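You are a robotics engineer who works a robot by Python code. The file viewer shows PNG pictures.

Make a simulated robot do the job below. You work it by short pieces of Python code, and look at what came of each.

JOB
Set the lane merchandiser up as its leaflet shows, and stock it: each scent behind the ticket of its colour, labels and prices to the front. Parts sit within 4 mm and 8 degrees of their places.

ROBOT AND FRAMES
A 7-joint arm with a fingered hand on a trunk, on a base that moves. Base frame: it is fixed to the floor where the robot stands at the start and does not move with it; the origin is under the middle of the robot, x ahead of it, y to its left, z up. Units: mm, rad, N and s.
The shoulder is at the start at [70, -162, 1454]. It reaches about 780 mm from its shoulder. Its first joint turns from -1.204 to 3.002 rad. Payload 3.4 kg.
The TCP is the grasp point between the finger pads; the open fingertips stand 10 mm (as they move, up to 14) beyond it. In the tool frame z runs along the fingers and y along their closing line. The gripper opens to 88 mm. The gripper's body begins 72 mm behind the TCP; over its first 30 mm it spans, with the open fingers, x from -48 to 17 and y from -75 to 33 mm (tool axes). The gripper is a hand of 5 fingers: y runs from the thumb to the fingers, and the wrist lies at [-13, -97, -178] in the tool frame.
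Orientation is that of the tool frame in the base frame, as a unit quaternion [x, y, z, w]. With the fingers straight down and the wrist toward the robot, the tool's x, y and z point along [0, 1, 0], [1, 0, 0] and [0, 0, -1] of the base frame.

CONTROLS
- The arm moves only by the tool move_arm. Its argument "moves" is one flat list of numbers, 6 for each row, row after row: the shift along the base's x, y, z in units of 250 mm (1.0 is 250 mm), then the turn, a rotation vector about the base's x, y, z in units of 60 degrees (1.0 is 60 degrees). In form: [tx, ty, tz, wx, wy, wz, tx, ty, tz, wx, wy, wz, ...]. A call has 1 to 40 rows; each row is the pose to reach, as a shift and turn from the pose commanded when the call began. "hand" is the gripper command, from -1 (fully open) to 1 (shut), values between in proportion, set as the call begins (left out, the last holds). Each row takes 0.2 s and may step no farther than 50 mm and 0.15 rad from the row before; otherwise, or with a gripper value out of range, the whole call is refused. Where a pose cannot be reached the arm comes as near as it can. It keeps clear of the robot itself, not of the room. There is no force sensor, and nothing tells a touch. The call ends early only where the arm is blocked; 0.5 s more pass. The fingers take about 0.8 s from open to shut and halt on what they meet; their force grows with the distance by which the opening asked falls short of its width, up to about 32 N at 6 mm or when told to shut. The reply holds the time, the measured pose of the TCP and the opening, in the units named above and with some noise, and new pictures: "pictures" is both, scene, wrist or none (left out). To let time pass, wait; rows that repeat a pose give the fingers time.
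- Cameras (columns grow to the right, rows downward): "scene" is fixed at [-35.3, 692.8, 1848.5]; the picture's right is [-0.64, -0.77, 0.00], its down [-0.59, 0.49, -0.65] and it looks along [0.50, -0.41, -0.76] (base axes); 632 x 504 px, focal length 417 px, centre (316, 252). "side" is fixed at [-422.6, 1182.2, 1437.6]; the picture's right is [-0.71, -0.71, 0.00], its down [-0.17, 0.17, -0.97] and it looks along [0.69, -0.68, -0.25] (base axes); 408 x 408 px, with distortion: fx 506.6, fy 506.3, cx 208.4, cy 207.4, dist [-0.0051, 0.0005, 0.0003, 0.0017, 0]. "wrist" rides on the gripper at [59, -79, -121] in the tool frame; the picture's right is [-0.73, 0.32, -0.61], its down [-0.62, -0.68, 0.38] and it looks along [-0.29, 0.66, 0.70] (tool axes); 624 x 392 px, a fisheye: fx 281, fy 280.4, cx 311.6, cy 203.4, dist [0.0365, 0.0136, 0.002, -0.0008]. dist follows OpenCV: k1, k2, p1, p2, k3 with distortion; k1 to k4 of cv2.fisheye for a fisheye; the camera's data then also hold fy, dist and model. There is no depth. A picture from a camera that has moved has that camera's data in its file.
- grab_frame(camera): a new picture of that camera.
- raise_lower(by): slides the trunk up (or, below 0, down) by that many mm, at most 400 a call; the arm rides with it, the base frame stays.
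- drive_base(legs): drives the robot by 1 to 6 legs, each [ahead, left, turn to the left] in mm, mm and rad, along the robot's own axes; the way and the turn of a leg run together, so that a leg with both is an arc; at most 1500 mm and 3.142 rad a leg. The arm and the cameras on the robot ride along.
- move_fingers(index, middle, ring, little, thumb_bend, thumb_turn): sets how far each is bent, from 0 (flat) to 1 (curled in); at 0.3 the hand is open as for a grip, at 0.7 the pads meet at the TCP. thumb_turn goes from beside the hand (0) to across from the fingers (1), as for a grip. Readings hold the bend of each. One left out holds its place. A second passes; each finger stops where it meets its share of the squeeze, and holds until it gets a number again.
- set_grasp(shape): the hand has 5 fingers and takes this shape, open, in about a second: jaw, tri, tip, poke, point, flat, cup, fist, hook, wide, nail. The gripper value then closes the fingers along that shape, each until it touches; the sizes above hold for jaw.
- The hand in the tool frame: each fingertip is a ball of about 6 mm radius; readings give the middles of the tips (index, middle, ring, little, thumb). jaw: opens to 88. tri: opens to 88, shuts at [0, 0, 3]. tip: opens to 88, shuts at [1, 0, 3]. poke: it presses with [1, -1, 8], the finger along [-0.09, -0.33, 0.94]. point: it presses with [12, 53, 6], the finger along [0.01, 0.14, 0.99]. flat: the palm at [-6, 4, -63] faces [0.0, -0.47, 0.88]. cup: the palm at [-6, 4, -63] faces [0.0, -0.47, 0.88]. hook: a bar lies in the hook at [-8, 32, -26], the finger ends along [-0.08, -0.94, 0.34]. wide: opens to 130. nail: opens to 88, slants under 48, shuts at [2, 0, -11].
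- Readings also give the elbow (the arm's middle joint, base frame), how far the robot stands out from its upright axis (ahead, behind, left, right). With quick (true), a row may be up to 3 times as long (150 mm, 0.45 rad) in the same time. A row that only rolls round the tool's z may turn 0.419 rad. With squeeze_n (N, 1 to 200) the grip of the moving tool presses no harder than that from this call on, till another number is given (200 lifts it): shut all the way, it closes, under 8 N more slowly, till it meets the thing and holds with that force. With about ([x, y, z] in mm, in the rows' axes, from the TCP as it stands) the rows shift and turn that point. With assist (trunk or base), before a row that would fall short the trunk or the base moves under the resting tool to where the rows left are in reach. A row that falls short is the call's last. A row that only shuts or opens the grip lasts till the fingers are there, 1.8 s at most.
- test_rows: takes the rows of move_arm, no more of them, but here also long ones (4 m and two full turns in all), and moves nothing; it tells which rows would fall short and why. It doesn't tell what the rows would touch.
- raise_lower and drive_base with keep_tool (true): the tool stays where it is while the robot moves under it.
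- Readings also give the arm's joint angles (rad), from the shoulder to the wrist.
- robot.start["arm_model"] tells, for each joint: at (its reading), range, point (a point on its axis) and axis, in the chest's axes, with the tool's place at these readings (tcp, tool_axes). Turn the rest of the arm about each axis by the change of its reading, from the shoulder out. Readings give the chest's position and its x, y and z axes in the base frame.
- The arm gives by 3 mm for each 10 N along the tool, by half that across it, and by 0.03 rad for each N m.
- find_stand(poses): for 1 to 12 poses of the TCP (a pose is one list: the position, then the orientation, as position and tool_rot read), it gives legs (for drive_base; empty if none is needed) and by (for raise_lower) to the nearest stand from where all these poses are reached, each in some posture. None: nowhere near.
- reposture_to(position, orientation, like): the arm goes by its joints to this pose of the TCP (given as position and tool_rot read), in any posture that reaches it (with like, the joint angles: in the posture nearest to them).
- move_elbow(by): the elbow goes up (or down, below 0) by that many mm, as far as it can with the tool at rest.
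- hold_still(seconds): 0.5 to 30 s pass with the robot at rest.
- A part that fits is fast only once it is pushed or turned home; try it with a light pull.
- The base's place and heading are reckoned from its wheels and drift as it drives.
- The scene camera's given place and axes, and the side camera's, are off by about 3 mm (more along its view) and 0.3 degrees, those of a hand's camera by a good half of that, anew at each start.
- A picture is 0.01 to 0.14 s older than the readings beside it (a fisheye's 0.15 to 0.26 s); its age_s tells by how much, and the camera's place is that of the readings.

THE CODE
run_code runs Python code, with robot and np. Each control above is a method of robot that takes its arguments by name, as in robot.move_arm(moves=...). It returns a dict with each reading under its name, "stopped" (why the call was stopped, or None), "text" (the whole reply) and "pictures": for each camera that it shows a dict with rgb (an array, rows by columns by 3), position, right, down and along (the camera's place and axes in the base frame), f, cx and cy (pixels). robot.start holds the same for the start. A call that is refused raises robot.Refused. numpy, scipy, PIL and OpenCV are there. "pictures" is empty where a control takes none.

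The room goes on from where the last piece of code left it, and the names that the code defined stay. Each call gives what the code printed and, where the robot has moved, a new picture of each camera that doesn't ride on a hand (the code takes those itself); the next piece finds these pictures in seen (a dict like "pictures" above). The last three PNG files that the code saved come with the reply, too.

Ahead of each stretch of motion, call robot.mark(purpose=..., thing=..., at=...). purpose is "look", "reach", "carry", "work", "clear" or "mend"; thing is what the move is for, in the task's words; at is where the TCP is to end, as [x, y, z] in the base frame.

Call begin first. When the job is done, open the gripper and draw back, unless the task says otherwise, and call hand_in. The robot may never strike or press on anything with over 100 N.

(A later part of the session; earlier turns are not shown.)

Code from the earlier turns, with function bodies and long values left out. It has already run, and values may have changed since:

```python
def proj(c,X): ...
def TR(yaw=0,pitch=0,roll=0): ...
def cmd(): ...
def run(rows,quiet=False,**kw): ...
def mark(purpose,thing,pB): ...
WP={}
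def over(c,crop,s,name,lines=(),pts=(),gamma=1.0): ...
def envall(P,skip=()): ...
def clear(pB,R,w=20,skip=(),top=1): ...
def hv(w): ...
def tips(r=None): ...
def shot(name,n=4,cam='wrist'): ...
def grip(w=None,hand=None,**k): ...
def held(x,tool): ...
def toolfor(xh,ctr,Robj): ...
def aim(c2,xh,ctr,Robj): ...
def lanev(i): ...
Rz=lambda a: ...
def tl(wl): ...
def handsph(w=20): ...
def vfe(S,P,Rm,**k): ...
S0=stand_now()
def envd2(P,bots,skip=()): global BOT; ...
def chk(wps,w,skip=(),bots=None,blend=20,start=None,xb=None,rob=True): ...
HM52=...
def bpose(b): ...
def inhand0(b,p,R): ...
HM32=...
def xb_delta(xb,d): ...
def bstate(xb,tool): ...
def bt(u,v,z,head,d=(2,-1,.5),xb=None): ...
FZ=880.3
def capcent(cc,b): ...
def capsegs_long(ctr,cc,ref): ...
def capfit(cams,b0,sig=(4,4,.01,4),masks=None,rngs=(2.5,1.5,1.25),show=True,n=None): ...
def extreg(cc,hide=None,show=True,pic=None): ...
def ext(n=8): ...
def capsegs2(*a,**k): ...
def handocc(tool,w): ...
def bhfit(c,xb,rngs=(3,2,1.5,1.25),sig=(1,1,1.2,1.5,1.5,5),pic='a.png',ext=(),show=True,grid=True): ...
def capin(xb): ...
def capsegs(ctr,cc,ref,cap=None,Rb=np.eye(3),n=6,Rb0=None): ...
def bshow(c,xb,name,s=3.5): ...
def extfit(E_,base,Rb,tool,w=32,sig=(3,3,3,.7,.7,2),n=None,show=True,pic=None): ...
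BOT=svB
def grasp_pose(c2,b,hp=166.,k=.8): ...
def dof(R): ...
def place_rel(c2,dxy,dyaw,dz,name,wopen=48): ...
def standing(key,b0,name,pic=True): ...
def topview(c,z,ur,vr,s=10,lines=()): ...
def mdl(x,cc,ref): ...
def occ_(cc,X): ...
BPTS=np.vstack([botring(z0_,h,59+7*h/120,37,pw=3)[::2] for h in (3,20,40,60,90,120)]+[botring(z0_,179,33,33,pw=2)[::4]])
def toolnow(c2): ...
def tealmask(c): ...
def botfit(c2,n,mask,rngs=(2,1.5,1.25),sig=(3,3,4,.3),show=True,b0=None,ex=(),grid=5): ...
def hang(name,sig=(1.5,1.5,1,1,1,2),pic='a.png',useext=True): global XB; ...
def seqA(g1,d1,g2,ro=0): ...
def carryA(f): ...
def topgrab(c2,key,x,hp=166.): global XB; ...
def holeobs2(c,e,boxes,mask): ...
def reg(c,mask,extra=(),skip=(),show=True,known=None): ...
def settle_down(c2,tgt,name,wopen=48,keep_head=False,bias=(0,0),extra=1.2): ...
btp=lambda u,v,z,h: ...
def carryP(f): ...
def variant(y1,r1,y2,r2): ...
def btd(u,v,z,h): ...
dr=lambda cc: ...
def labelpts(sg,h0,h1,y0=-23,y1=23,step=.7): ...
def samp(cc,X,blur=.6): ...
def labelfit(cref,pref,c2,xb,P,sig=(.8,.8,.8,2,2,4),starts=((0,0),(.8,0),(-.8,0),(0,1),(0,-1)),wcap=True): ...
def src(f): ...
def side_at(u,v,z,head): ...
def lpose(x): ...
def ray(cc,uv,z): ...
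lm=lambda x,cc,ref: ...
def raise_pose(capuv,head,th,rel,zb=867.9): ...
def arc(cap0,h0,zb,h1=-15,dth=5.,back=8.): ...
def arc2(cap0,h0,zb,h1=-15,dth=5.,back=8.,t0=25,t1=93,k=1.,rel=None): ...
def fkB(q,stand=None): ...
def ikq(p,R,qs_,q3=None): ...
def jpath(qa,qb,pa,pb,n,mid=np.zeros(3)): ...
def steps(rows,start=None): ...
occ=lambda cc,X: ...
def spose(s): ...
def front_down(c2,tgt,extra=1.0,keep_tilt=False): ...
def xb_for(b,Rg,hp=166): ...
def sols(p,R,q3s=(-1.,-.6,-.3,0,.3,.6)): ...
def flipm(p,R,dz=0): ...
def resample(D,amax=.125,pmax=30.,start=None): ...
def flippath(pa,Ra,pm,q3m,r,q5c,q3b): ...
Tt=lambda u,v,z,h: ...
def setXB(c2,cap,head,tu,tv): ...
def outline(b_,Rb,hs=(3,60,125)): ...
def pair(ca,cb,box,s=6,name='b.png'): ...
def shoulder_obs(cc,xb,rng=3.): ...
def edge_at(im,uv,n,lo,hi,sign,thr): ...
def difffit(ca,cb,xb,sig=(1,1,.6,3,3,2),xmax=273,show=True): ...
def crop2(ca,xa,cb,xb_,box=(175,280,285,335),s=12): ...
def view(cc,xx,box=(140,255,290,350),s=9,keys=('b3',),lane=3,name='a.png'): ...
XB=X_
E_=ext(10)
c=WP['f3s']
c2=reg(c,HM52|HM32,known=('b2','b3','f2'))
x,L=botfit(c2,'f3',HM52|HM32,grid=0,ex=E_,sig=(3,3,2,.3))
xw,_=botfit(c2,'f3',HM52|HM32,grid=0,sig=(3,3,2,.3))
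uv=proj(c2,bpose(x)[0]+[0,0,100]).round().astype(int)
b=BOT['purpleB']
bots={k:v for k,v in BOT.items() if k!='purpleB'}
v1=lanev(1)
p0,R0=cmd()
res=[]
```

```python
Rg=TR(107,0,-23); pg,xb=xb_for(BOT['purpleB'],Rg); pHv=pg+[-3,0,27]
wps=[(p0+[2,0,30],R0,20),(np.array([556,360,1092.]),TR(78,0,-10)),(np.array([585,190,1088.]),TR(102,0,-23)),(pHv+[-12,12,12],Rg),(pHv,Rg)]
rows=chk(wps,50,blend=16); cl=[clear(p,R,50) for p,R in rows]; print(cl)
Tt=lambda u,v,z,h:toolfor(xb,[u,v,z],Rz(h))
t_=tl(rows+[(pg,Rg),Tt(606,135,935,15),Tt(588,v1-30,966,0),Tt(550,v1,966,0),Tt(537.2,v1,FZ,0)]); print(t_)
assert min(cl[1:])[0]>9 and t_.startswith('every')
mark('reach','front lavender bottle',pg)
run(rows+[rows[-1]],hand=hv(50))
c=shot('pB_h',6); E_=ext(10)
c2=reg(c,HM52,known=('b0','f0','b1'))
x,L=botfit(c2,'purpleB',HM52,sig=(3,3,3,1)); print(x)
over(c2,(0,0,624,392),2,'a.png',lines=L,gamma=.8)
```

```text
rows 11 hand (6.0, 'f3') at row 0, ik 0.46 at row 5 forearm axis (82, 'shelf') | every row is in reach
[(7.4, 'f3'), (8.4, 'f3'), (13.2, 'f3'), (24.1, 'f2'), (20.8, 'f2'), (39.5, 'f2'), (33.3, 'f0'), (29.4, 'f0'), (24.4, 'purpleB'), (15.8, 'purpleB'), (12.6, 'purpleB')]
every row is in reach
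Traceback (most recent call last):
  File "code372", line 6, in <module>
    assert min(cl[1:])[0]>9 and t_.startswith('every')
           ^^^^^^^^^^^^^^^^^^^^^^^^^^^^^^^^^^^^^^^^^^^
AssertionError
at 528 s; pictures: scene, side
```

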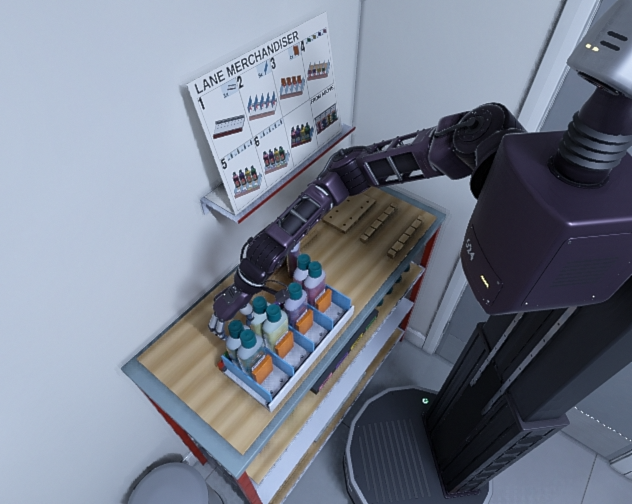

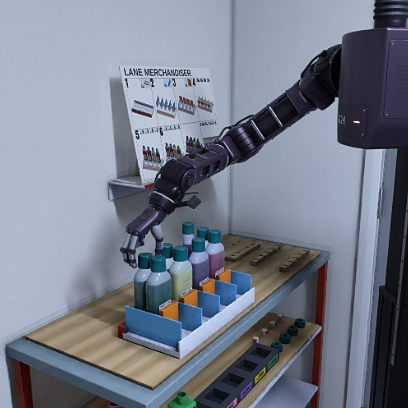

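```python
wps=[(p0+[1,1,40],R0,22),(np.array([556,360,1098.]),TR(78,0,-10)),(np.array([585,190,1090.]),TR(102,0,-23)),(pHv+[-12,12,12],Rg),(pHv,Rg)]
rows=chk(wps,50,blend=14); cl=[clear(p,R,50) for p,R in rows]; print(cl)
t_=tl(rows+[(pg,Rg),Tt(606,135,935,15),Tt(588,v1-30,966,0),Tt(550,v1,966,0),Tt(537.2,v1,FZ,0)]); print(t_)
assert min(cl[1:])[0]>9 and t_.startswith('every')
mark('reach','front lavender bottle',pg)
run(rows+[rows[-1]],hand=hv(50))
c=shot('pB_h',6); E_=ext(10)
c2=reg(c,HM52,known=('b0','f0','b1'))
x,L=botfit(c2,'purpleB',HM52,sig=(3,3,3,1)); print(x)
over(c2,(0,0,624,392),2,'a.png',lines=L,gamma=.8)
```

```text
rows 12 hand (6.1, 'f3') at row 0, ik 0.46 at row 3 forearm axis (82, 'shelf') | every row is in reach
[(7.6, 'f3'), (15.2, 'f3'), (18.4, 'f3'), (23.9, 'f3'), (29.3, 'f2'), (27.6, 'f2'), (39.8, 'f0'), (38.2, 'f0'), (27.9, 'f0'), (21.5, 'purpleB'), (14.1, 'purpleB'), (12.6, 'purpleB')]
every row is in reach
t 531.8 p [ 625.2  124.  1061.7] err [1.  0.5 1.9] rot err [0.02 0.03 0.08] grip 49.0 stopped None
   q [ 0.52  1.51 -1.32  1.68  2.61 -0.26 -2.11] elbow [ 474. -123. 1415.] chest [  79.  139. 1454.]
   fit n [173] med|r| [0.25] sd [0.19 0.25 0.2  0.06 0.04 0.04]
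   holes 1 start [ 2.03  1.12 -0.11] tray off by [ 3.83  3.8   1.45 -0.32 -0.06  0.16] tool-cmd [-3.01 -3.61  0.55]
   fit n [115] med|r| [0.28] sd [0.1  0.14 0.29 0.21]
[628.73 125.33  35.03 863.86]
at 532 s; pictures: scene, side, a.png
```

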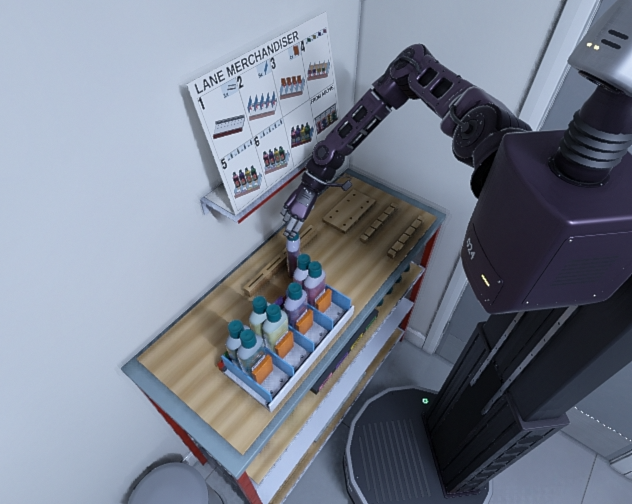

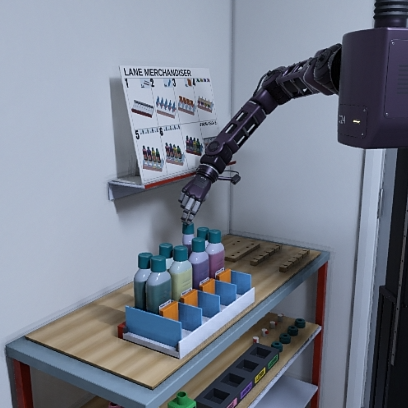

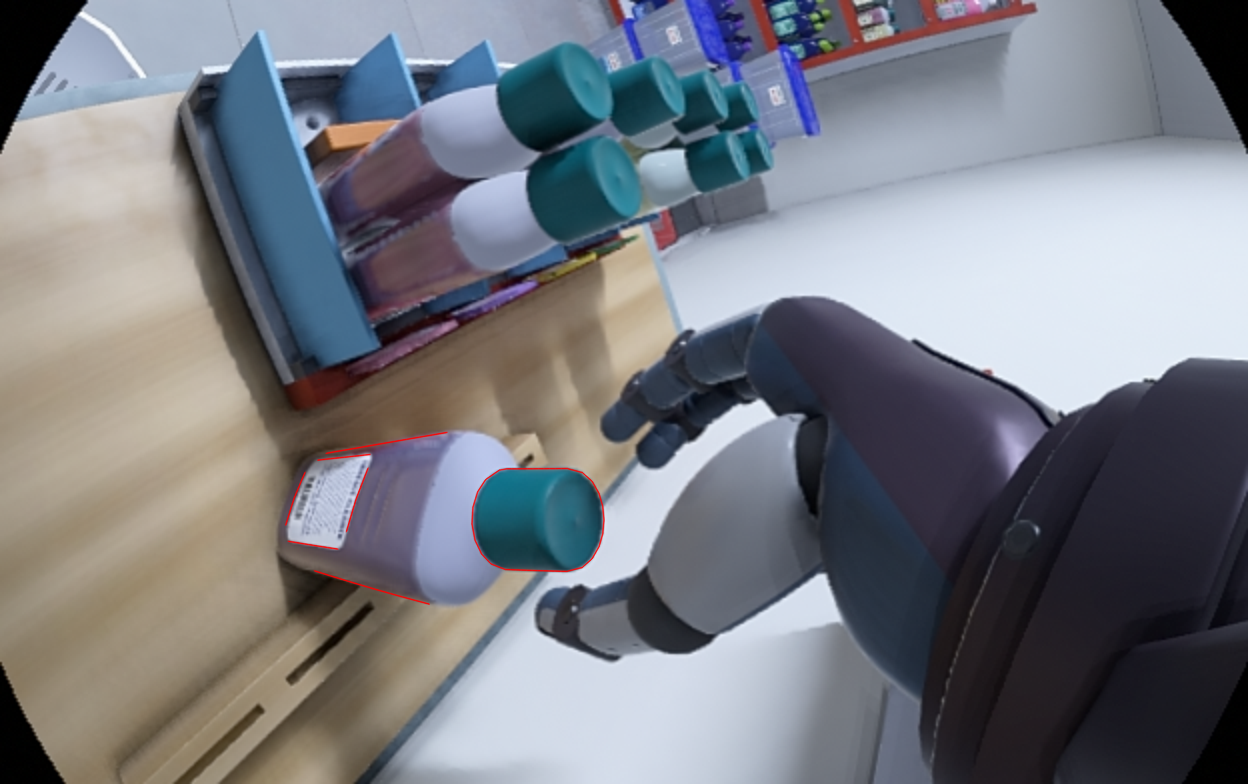

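```python
BOT['purpleB']=np.array([628.7,125.3,35.,864.1])
mark('reach','front lavender bottle',pg)
b,p,R,dC=topgrab(c2,'purpleB',np.array([628.7,125.3,35.]),hp=165.)
c1=shot('pB_g',6); c1=reg(c1,HM32,extra=[held(XB,c1['tool'])],known=('b0','f0','b1'))
X_=bhfit(c1,XB,grid=True,rngs=(3,2,1.5,1.25),sig=(1.5,1.5,1,.5,.5,1.5),pic='a.png'); print(capin(X_),bstate(X_,c1['tool']))
XB=X_; XP=X_.copy(); cP=c1
p0,R0=cmd(); d_=(3,1.5,-1.2)
wp=[(p0+[0,0,5],R0,4),(p0+[-4,1,28],R0,18),bt(613,150,925,22,d_),bt(602,205,955,6,d_),bt(597,258,960,0,d_),bt(580,v1,960,0,d_)]
rows=chk(wp,32,xb=XB,blend=12)
for r_ in rows:
    b_,Rb=held(XB,(r_[0]-d_,r_[1])); d=envall(b_+BPTS@Rb.T,('bench',)); print(b_.round(),min((round(float(v.min()),1),k) for k,v in d.items()),clear(r_[0]-d_,r_[1],32))
print(tl(rows+[bt(548,v1,955,0,d_),bt(537.2,v1,FZ,0,d_)]))
```

```text
t 532.9 p [ 630.8  127.5 1031.1] err [1.8 0.5 0.3] rot err [-0.07  0.05 -0.08] grip 49.0 stopped None
   q [ 0.46  1.42 -1.28  1.57  2.7  -0.28 -2.24] elbow [ 481. -113. 1392.] chest [  79.  139. 1454.]
   cap in tool before closing [-2.3  1.3  0.6]
   tips [[7.3, 18.6, 2.6], [-7.4, 17.9, 2.6], [-21.4, -5.9, -49.9], [-29.7, -7.1, -55.0], [0.2, -21.0, 1.6]] bend [0.58, 0.6, 0.98, 0.99, 0.56, 1.0] w 25.0
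   fit n [162] med|r| [0.22] sd [0.16 0.25 0.2  0.07 0.04 0.04]
   holes 1 start [ 2.03  1.12 -0.11] tray off by [ 1.6   1.54  0.89 -0.24 -0.08 -0.09] tool-cmd [-0.83 -2.07 -1.77]
   fit n [95] med|r| [0.15] sd [0.35 0.18 0.34 0.09 0.16 0.24]
   change in hand [-0.87 -0.43  0.47 -0.06  0.41  0.88]
[-1.9  0.6 -0.1] [628.4  124.91 863.91  36.06   0.42   0.39]
rows 11 hand (12.3, 'shelf') at row 0, ik 0.32 at row 10 bottle (6.2, 'holder') at row 0 forearm axis (64, 'shelf') | every row is in reach
[627. 125. 871.] (9.2, 'holder') (15.2, 'shelf')
[626. 126. 875.] (9.8, 'holder') (15.6, 'shelf')
[624. 127. 891.] (12.9, 'holder') (17.5, 'shelf')
[621. 131. 900.] (16.3, 'holder') (22.1, 'shelf')
[617. 141. 913.] (20.7, 'r0') (26.5, 'shelf')
[612. 157. 929.] (15.6, 'r0') (25.0, 'shelf')
[606. 183. 943.] (23.0, 'r0') (23.9, 'shelf')
[601. 213. 956.] (22.3, 'd1') (26.9, 'shelf')
[598. 249. 959.] (22.1, 'd1') (29.7, 'shelf')
[586. 268. 960.] (19.7, 'd1') (41.9, 'shelf')
[580. 273. 960.] (20.1, 'd1') (48.0, 'shelf')
every row is in reach
at 535 s; pictures: scene, side, a.png
```

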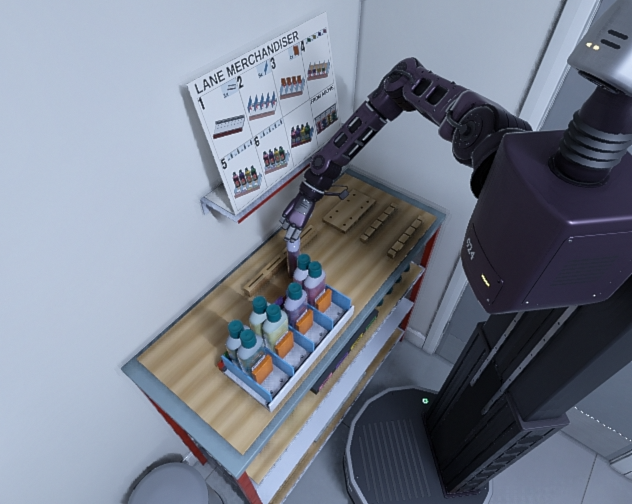

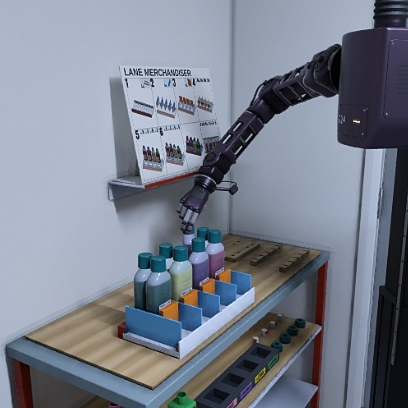

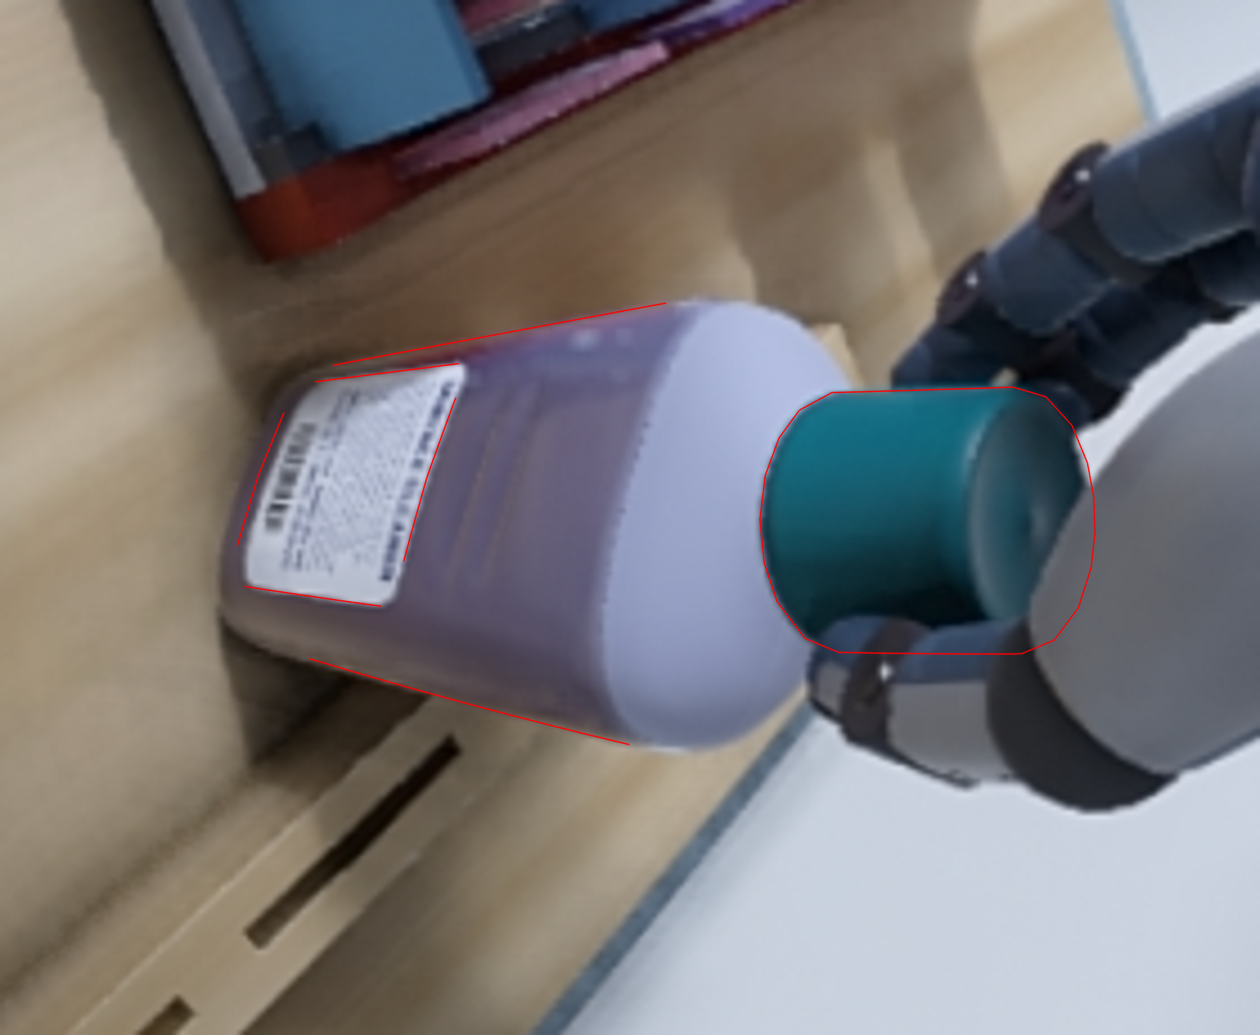

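```python
wp=[(p0+[0,0,5],R0,4),(p0+[-5,1,30],R0,18),bt(614,146,935,24,d_),bt(603,205,958,6,d_),bt(597,258,961,0,d_),bt(578,v1,960,0,d_)]
rows=chk(wp,32,xb=XB,blend=12)
mark('carry','front lavender bottle',bt(537.2,v1,FZ,0,d_)[0])
run(rows+[rows[-1]]); tips()
c=shot('f1a',6); c2=reg(c,HM32,extra=[held(XB,c['tool'])],known=('b1','b2','f0','f2'))
print(bstate(XB,c2['tool']))
Xd=difffit(cP,c2,XP); print('diff',bstate(Xd,c2['tool']),capin(Xd))
X_=bhfit(c2,Xd,grid=True,rngs=(3,2,1.5,1.25),sig=(1.5,1.5,1,2,2,2),pic='a.png'); print(capin(X_),bstate(X_,c2['tool']))
pair(cP,c2,(130,200,270,330),s=5)
```

```text
rows 11 hand (12.3, 'shelf') at row 0, ik 0.31 at row 10 bottle (6.2, 'holder') at row 0 forearm axis (64, 'shelf') | every row is in reach
t 538.6 p [ 578.   276.1 1126.5] err [-1.2  1.8  2.5] rot err [0.24 0.1  0.07] grip 22.0 stopped None
   q [ 0.71  1.18 -1.18  2.15  0.37 -1.03  0.62] elbow [ 506.  -50. 1354.] chest [  79.  140. 1455.]
   tips [[7.7, 19.1, 4.0], [-6.6, 17.0, 2.7], [-20.4, -4.1, -54.6], [-31.0, -4.1, -61.0], [0.2, -21.0, 1.6]] bend [0.58, 0.6, 1.0, 1.0, 0.56, 1.0] w 22.0
   fit n [208] med|r| [0.21] sd [0.15 0.16 0.13 0.03 0.04 0.04]
   holes 3 start [ 2.  -0.2 -0.1] tray off by [ 1.96 -0.34  0.58 -0.08 -0.14 -0.23] tool-cmd [-1.81  1.12  0.8 ]
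[578.15 276.58 959.6    0.17   0.36  -0.37]
   n [62, 15] delta [ 1.94  1.57 -3.89 -1.6  -0.45 -0.06] sd [0.38 0.2  0.41 0.29 0.27 0.35]
diff [581.37 273.55 955.74   0.11  -0.09   1.23] [-1.6  2.7  4. ]
   fit n [99] med|r| [0.19] sd [0.32 0.17 0.34 0.08 0.1  0.24]
   change in hand [ 0.43  1.03 -1.19 -1.48 -0.18  0.42]
[-1.2  3.8  5.1] [582.33 270.28 954.67   0.54  -0.28   2.7 ]
at 539 s; pictures: scene, side, a.png, b.png
```

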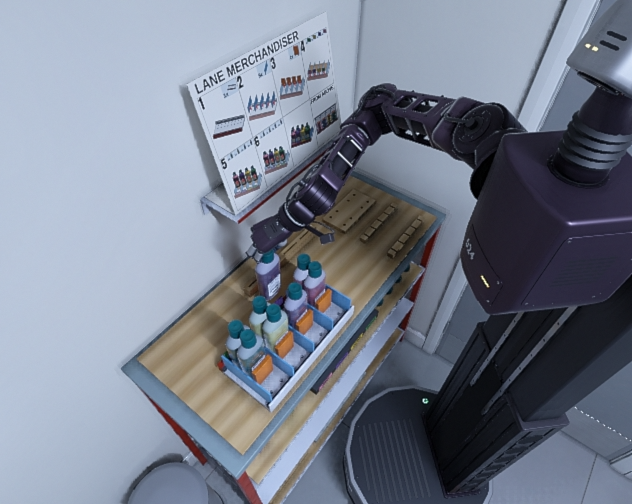

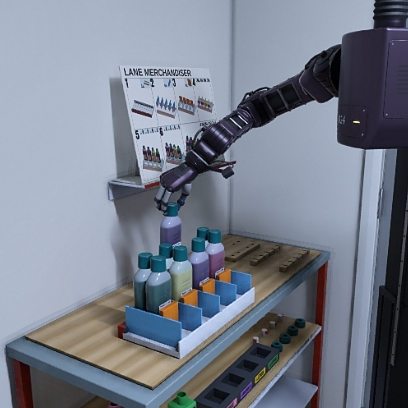

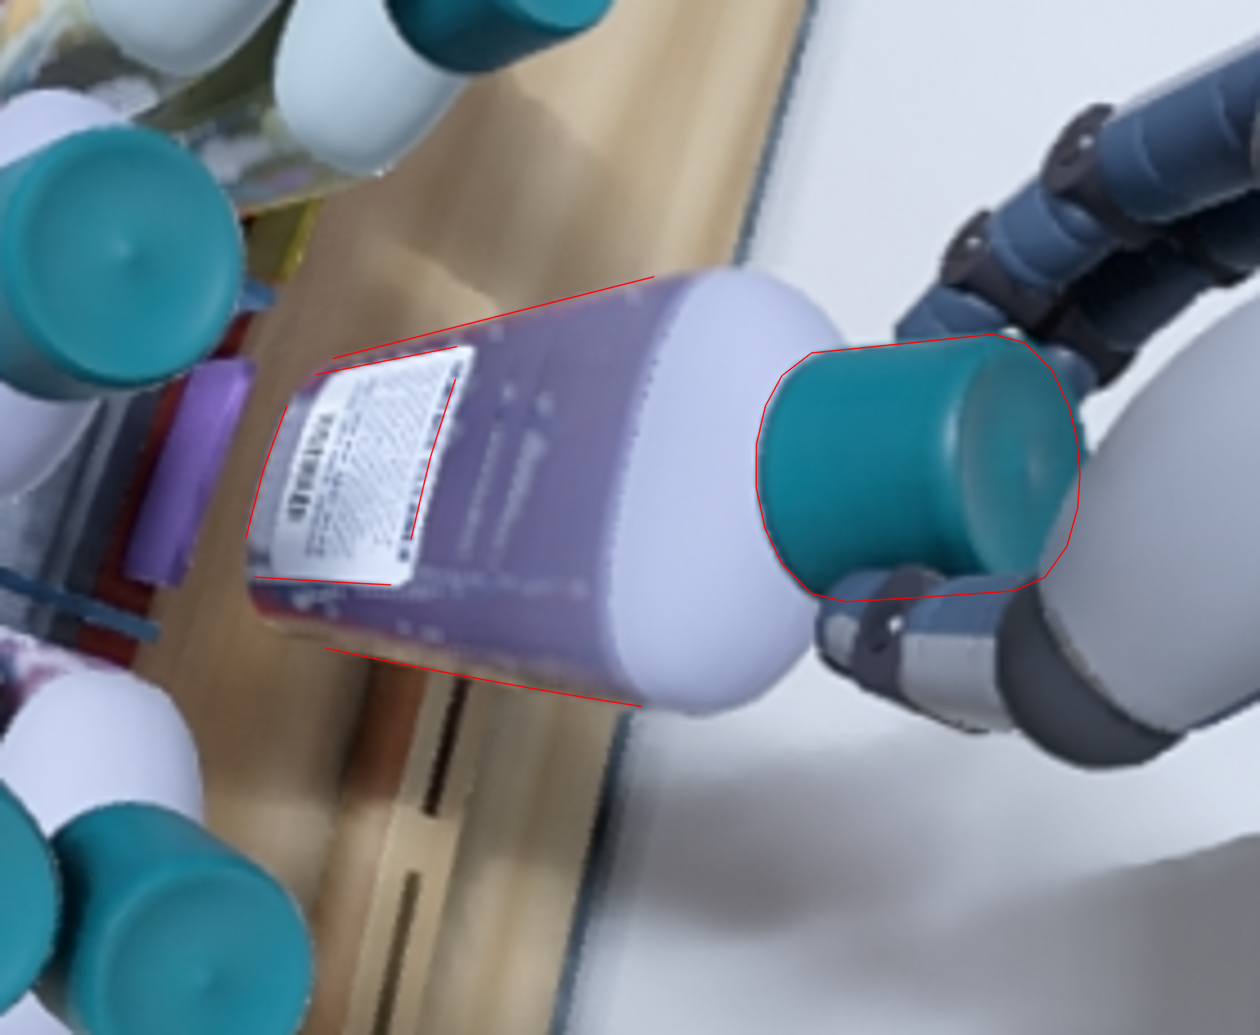

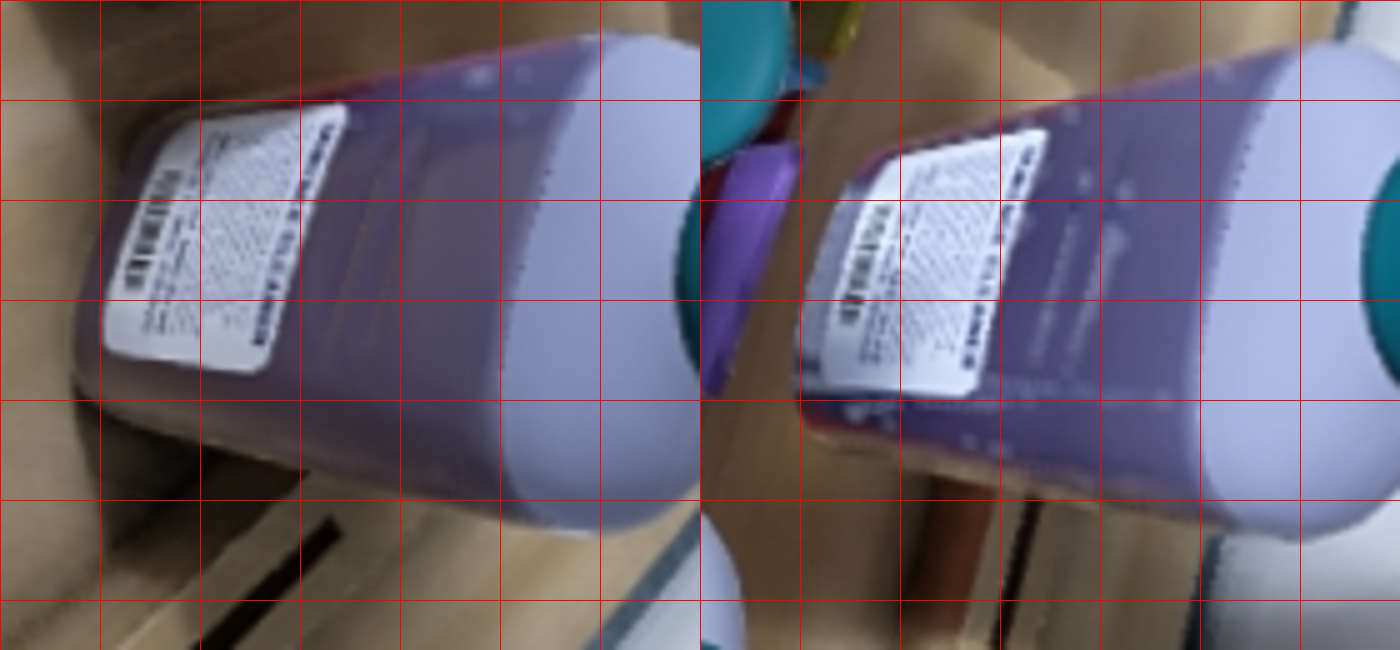

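```python
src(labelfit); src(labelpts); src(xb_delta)
E_=ext(10)
b_,Rb=held(X_,c2['tool']); cap=b_+Rb@[0,0,166]
for tu in (-2,-3):
    X0=setXB(c2,cap+[-1.5,-1.5,2],0.5,tu,2.5)
    X1=bhfit(c2,X0,grid=False,rngs=(2.5,2,1.5,1.25),sig=(2,2,2,2,2,2),pic='a.png'); print(capin(X1),bstate(X1,c2['tool']))
X2=bhfit(c2,X1,grid=False,rngs=(2,1.5,1.25),sig=(2,2,2,2,2,2),pic='a.png',ext=E_); print(capin(X2),bstate(X2,c2['tool']))
s=extfit(E_,*held(X2,c2['tool']),c2['tool'],w=32,sig=(3,3,3,2,2,2),pic='c.png'); b_,Rb=spose(s); print(s,'cap',b_+Rb@[0,0,166])
```

```text
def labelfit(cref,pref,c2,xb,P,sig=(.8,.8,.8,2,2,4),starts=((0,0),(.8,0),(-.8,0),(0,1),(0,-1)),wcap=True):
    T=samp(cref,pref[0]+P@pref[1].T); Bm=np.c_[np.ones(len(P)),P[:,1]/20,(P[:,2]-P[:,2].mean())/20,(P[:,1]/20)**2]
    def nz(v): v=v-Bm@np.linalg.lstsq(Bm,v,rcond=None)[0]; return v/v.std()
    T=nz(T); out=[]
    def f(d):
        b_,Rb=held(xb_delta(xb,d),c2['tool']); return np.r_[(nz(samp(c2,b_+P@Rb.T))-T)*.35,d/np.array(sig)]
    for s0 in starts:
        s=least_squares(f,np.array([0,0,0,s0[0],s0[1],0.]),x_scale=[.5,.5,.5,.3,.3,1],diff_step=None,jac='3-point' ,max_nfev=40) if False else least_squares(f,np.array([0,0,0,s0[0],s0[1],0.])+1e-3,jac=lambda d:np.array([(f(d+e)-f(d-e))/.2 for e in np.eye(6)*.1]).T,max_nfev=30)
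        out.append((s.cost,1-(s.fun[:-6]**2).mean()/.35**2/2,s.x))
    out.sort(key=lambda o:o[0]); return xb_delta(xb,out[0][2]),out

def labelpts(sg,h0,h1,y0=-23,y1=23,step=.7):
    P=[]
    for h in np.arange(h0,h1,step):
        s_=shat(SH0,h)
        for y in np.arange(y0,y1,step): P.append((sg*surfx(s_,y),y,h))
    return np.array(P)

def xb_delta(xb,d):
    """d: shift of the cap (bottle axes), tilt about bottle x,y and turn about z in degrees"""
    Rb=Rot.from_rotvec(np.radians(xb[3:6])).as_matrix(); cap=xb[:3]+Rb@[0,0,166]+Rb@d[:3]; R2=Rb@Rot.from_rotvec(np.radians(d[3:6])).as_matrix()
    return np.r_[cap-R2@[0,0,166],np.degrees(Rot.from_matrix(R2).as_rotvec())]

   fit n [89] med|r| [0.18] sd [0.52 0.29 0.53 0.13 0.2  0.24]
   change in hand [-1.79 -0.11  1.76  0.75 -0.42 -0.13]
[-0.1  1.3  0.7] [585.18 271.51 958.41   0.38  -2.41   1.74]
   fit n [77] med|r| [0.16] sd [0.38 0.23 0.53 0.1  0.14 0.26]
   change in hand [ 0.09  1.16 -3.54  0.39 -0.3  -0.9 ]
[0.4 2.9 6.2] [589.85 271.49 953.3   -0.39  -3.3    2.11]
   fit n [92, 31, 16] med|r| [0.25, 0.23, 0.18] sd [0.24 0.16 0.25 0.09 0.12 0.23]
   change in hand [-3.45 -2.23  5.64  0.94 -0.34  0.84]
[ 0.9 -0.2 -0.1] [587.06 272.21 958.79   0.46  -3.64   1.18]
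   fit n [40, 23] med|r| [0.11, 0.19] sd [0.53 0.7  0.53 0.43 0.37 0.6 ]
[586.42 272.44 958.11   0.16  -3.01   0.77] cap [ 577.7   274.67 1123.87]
at 539 s; pictures: a.png, c.png
```

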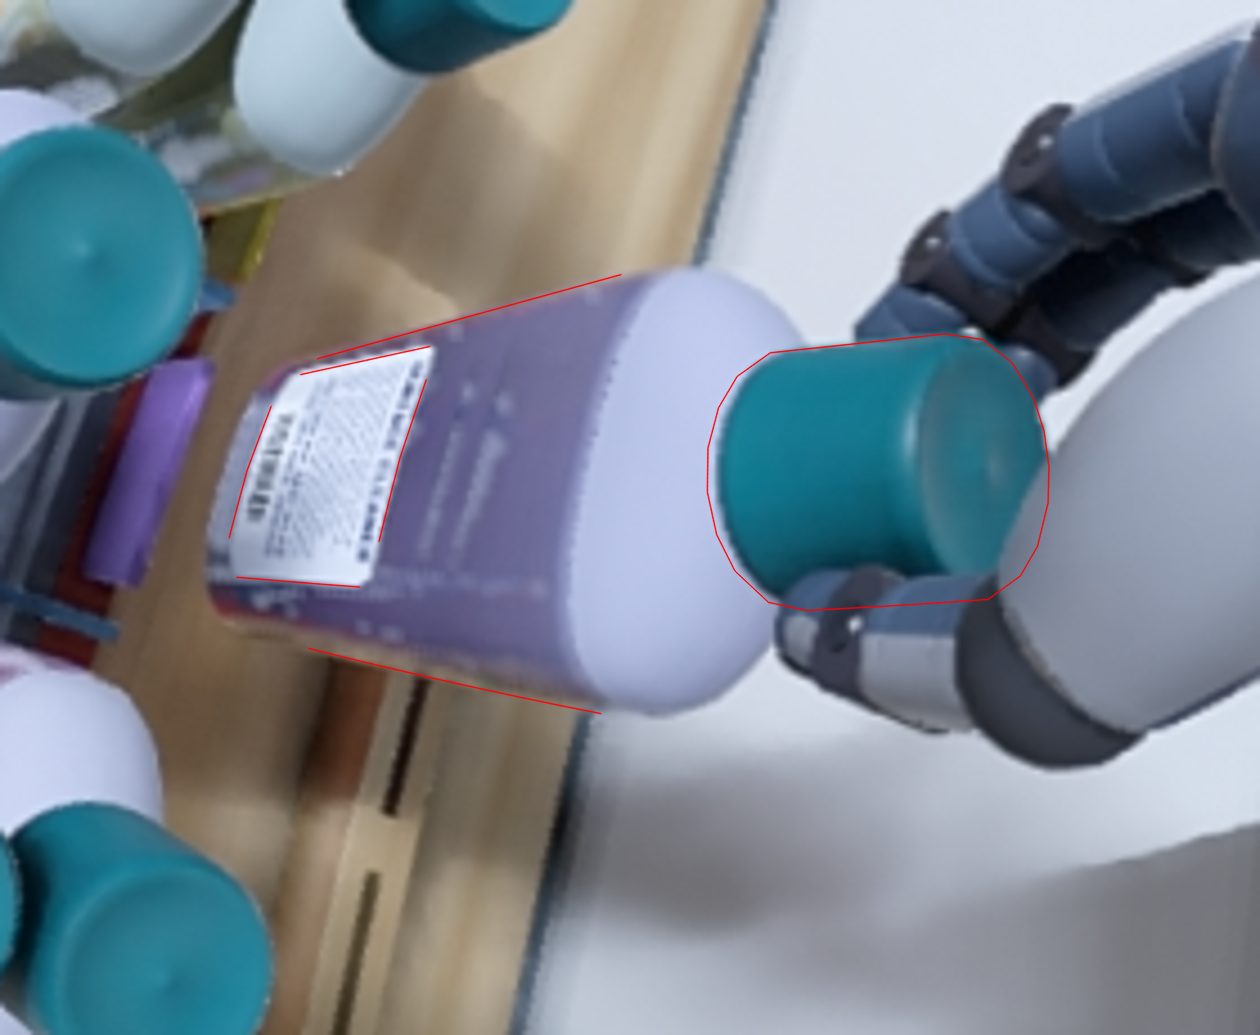

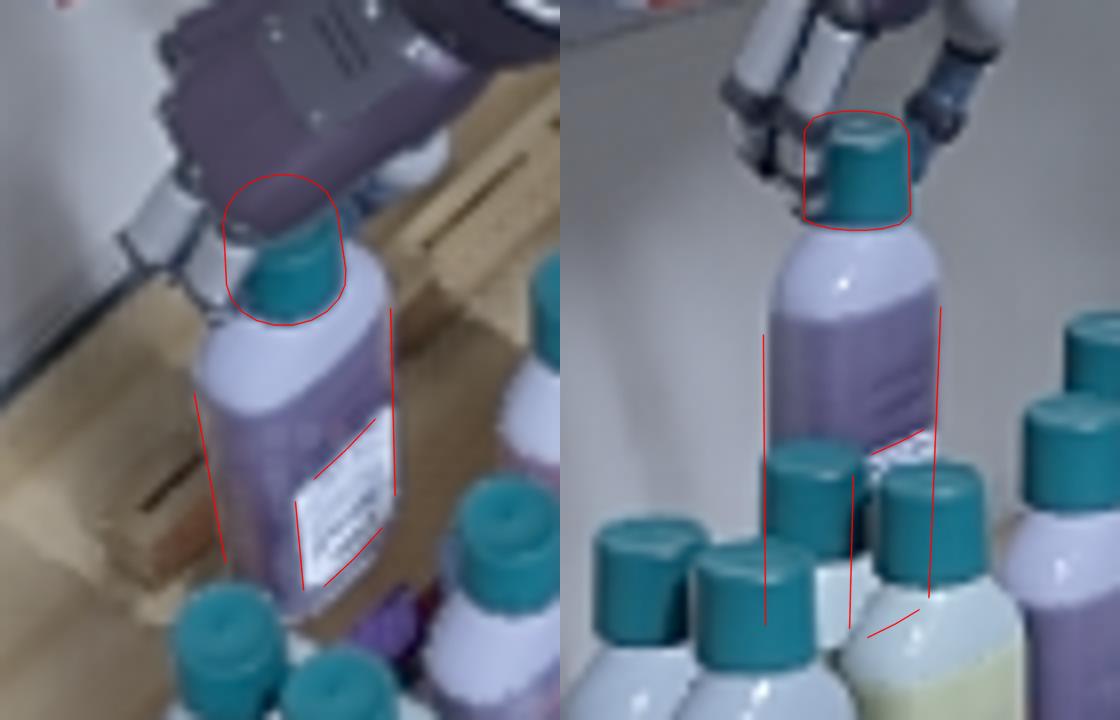

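```python
X0=setXB(c2,[578.3,275.5,1123.5],0.3,-2.9,1.3)
Xl,out=labelfit(cP,held(XP,cP['tool']),c2,X0,labelpts(-1,15,83),sig=(1,1,1,2,2,3)); print([(round(o[1],2),o[2].round(2).tolist()) for o in out]); print(bstate(Xl,c2['tool']),capin(Xl))
X3=bhfit(c2,Xl,grid=False,rngs=(1.5,1.25),sig=(1.5,1.5,1.5,1,1,1),pic='a.png',ext=E_); print(capin(X3),bstate(X3,c2['tool']))
```

```text
[(np.float64(0.82), [0.81, -0.37, 0.12, 0.69, 0.84, 2.65]), (np.float64(0.82), [0.81, -0.37, 0.12, 0.69, 0.84, 2.65]), (np.float64(0.82), [0.81, -0.37, 0.12, 0.69, 0.84, 2.65]), (np.float64(0.82), [0.81, -0.37, 0.12, 0.69, 0.84, 2.65]), (np.float64(0.71), [-1.42, 0.35, -0.79, 1.76, -2.66, 10.03])]
[585.02 273.31 957.79   2.93  -2.04   0.63] [-1.2  0.2  1.6]
   fit n [90, 31, 17] med|r| [0.21, 0.25, 0.25] sd [0.25 0.13 0.25 0.08 0.12 0.23]
   change in hand [-1.39  1.13  1.06 -0.92 -0.57 -2.33]
[0.1 0.7 0.1] [585.27 271.76 958.9    0.61  -2.64   1.53]
at 539 s; pictures: a.png
```

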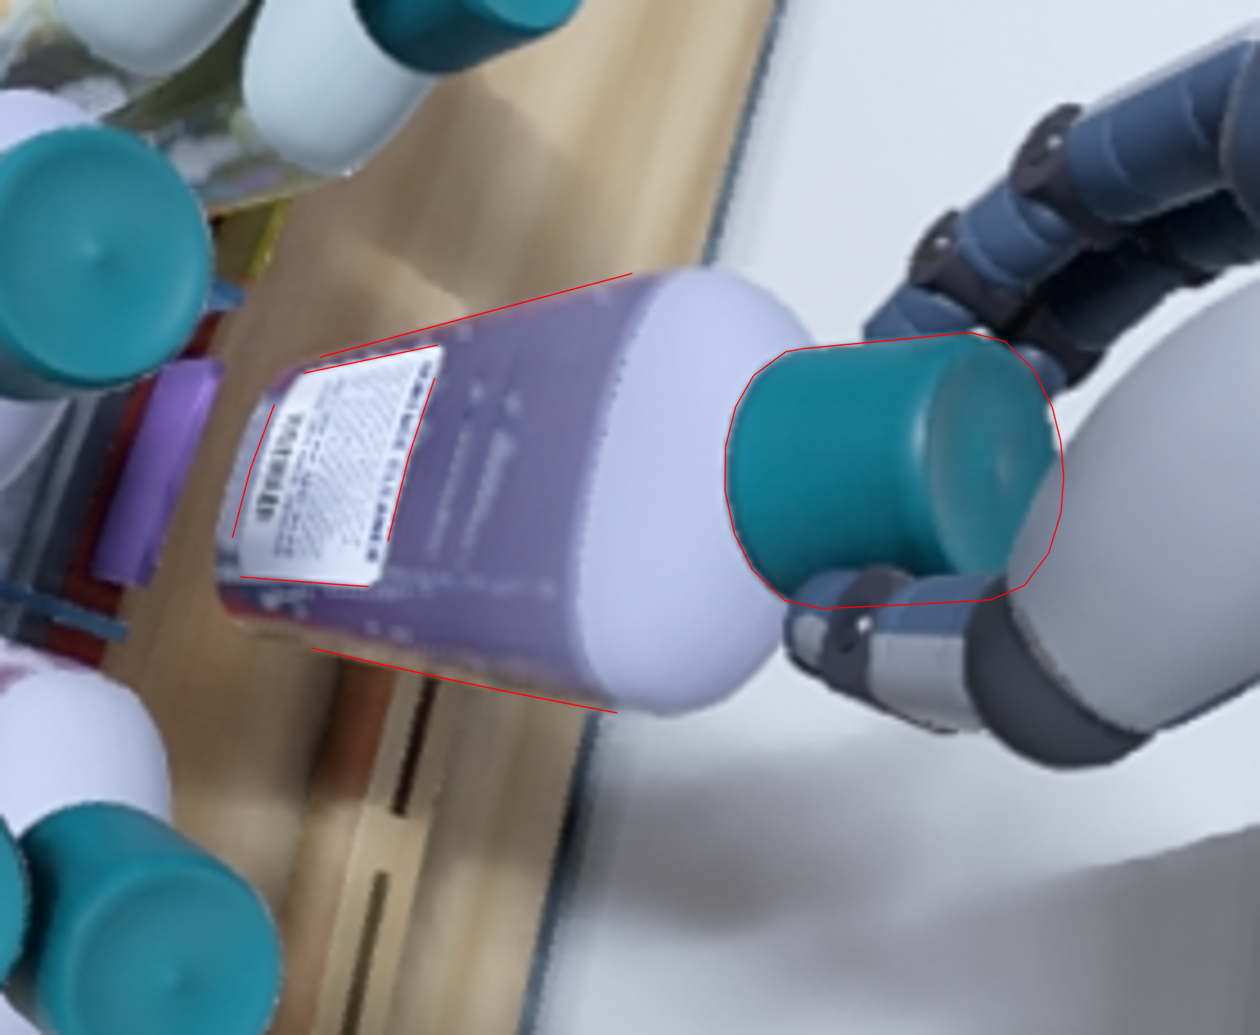

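```python
XB=setXB(c2,[578,275.6,1124.],0.7,-2.6,1.2); cA=c2; XA=XB.copy(); p0,R0=cmd()
_,Rt=spose(np.r_[0,0,0,0,1.0,-.2]); T=lambda u,z:aim(c2,XB,np.array([u,v1,z+166])-Rt@[0,0,166],Rt)
wp=[T(552,958),T(544,945)+(20,),T(542,925)+(16,),T(541,905)+(12,)]
rows=chk(wp,32,xb=XB,blend=8)
run(rows+[rows[-1]]); tips()
c=shot('f1b',6); c2=reg(c,HM32,extra=[held(XB,c['tool'])],known=('b1','b2','f0','f2'))
print(bstate(XB,c2['tool']))
Xd=difffit(cA,c2,XB); print('diff',bstate(Xd,c2['tool']),capin(Xd))
over(c2,(90,150,370,370),4.5,'a.png',lines=outline(*held(XB,c2['tool']),hs=(3,124)),gamma=.7)
pair(cA,c2,(150,200,300,330),s=5)
E_=ext(10); s=extfit(E_,*held(XB,c2['tool']),c2['tool'],w=32,sig=(3,3,3,1,1,1),pic='c.png'); b_,Rb=spose(s); print(s,'cap',b_+Rb@[0,0,166])
```

```text
rows 6 hand (22.3, 'b1') at row 5, ik 0.29 at row 1 bottle (4.9, 'd1') at row 5 forearm axis (183, 'b0') | every row is in reach
t 540.2 p [ 541.6  273.5 1072.5] err [-0.7  1.9  1.5] rot err [ 0.06  0.4  -0.03] grip 22.0 stopped None
   q [ 0.57  1.12 -1.21  2.13  0.22 -0.99  0.74] elbow [ 494.  -51. 1324.] chest [  79.  140. 1455.]
   tips [[7.7, 19.1, 4.0], [-6.6, 17.0, 2.7], [-20.4, -4.1, -54.6], [-31.0, -4.1, -61.0], [0.2, -21.0, 1.6]] bend [0.57, 0.6, 1.0, 1.0, 0.56, 1.0] w 22.0
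   fit n [223] med|r| [0.23] sd [0.17 0.15 0.09 0.03 0.04 0.04]
   holes 6 start [ 2.04 -0.24 -0.25] tray off by [ 1.57  1.14 -2.91 -0.2  -0.08 -0.05] tool-cmd [-2.88  0.2   4.17]
[536.71 271.64 908.4   -0.11   1.11   0.11]
   n [33, 33] delta [-1.32 -0.31  1.19 -3.48  0.42  1.41] sd [0.23 0.15 0.24 0.24 0.19 0.64]
diff [534.3  261.23 909.97   1.28   1.5    3.6 ] [ 0.5 -0.4 -0.6]
   fit n [11, 11] med|r| [0.09, 0.11] sd [0.49 0.66 0.51 0.75 0.83 0.99]
[539.03 273.7  904.5   -0.26   0.43  -0.46] cap [ 540.28  272.37 1070.49]
at 540 s; pictures: scene, side, a.png, b.png, c.png
```

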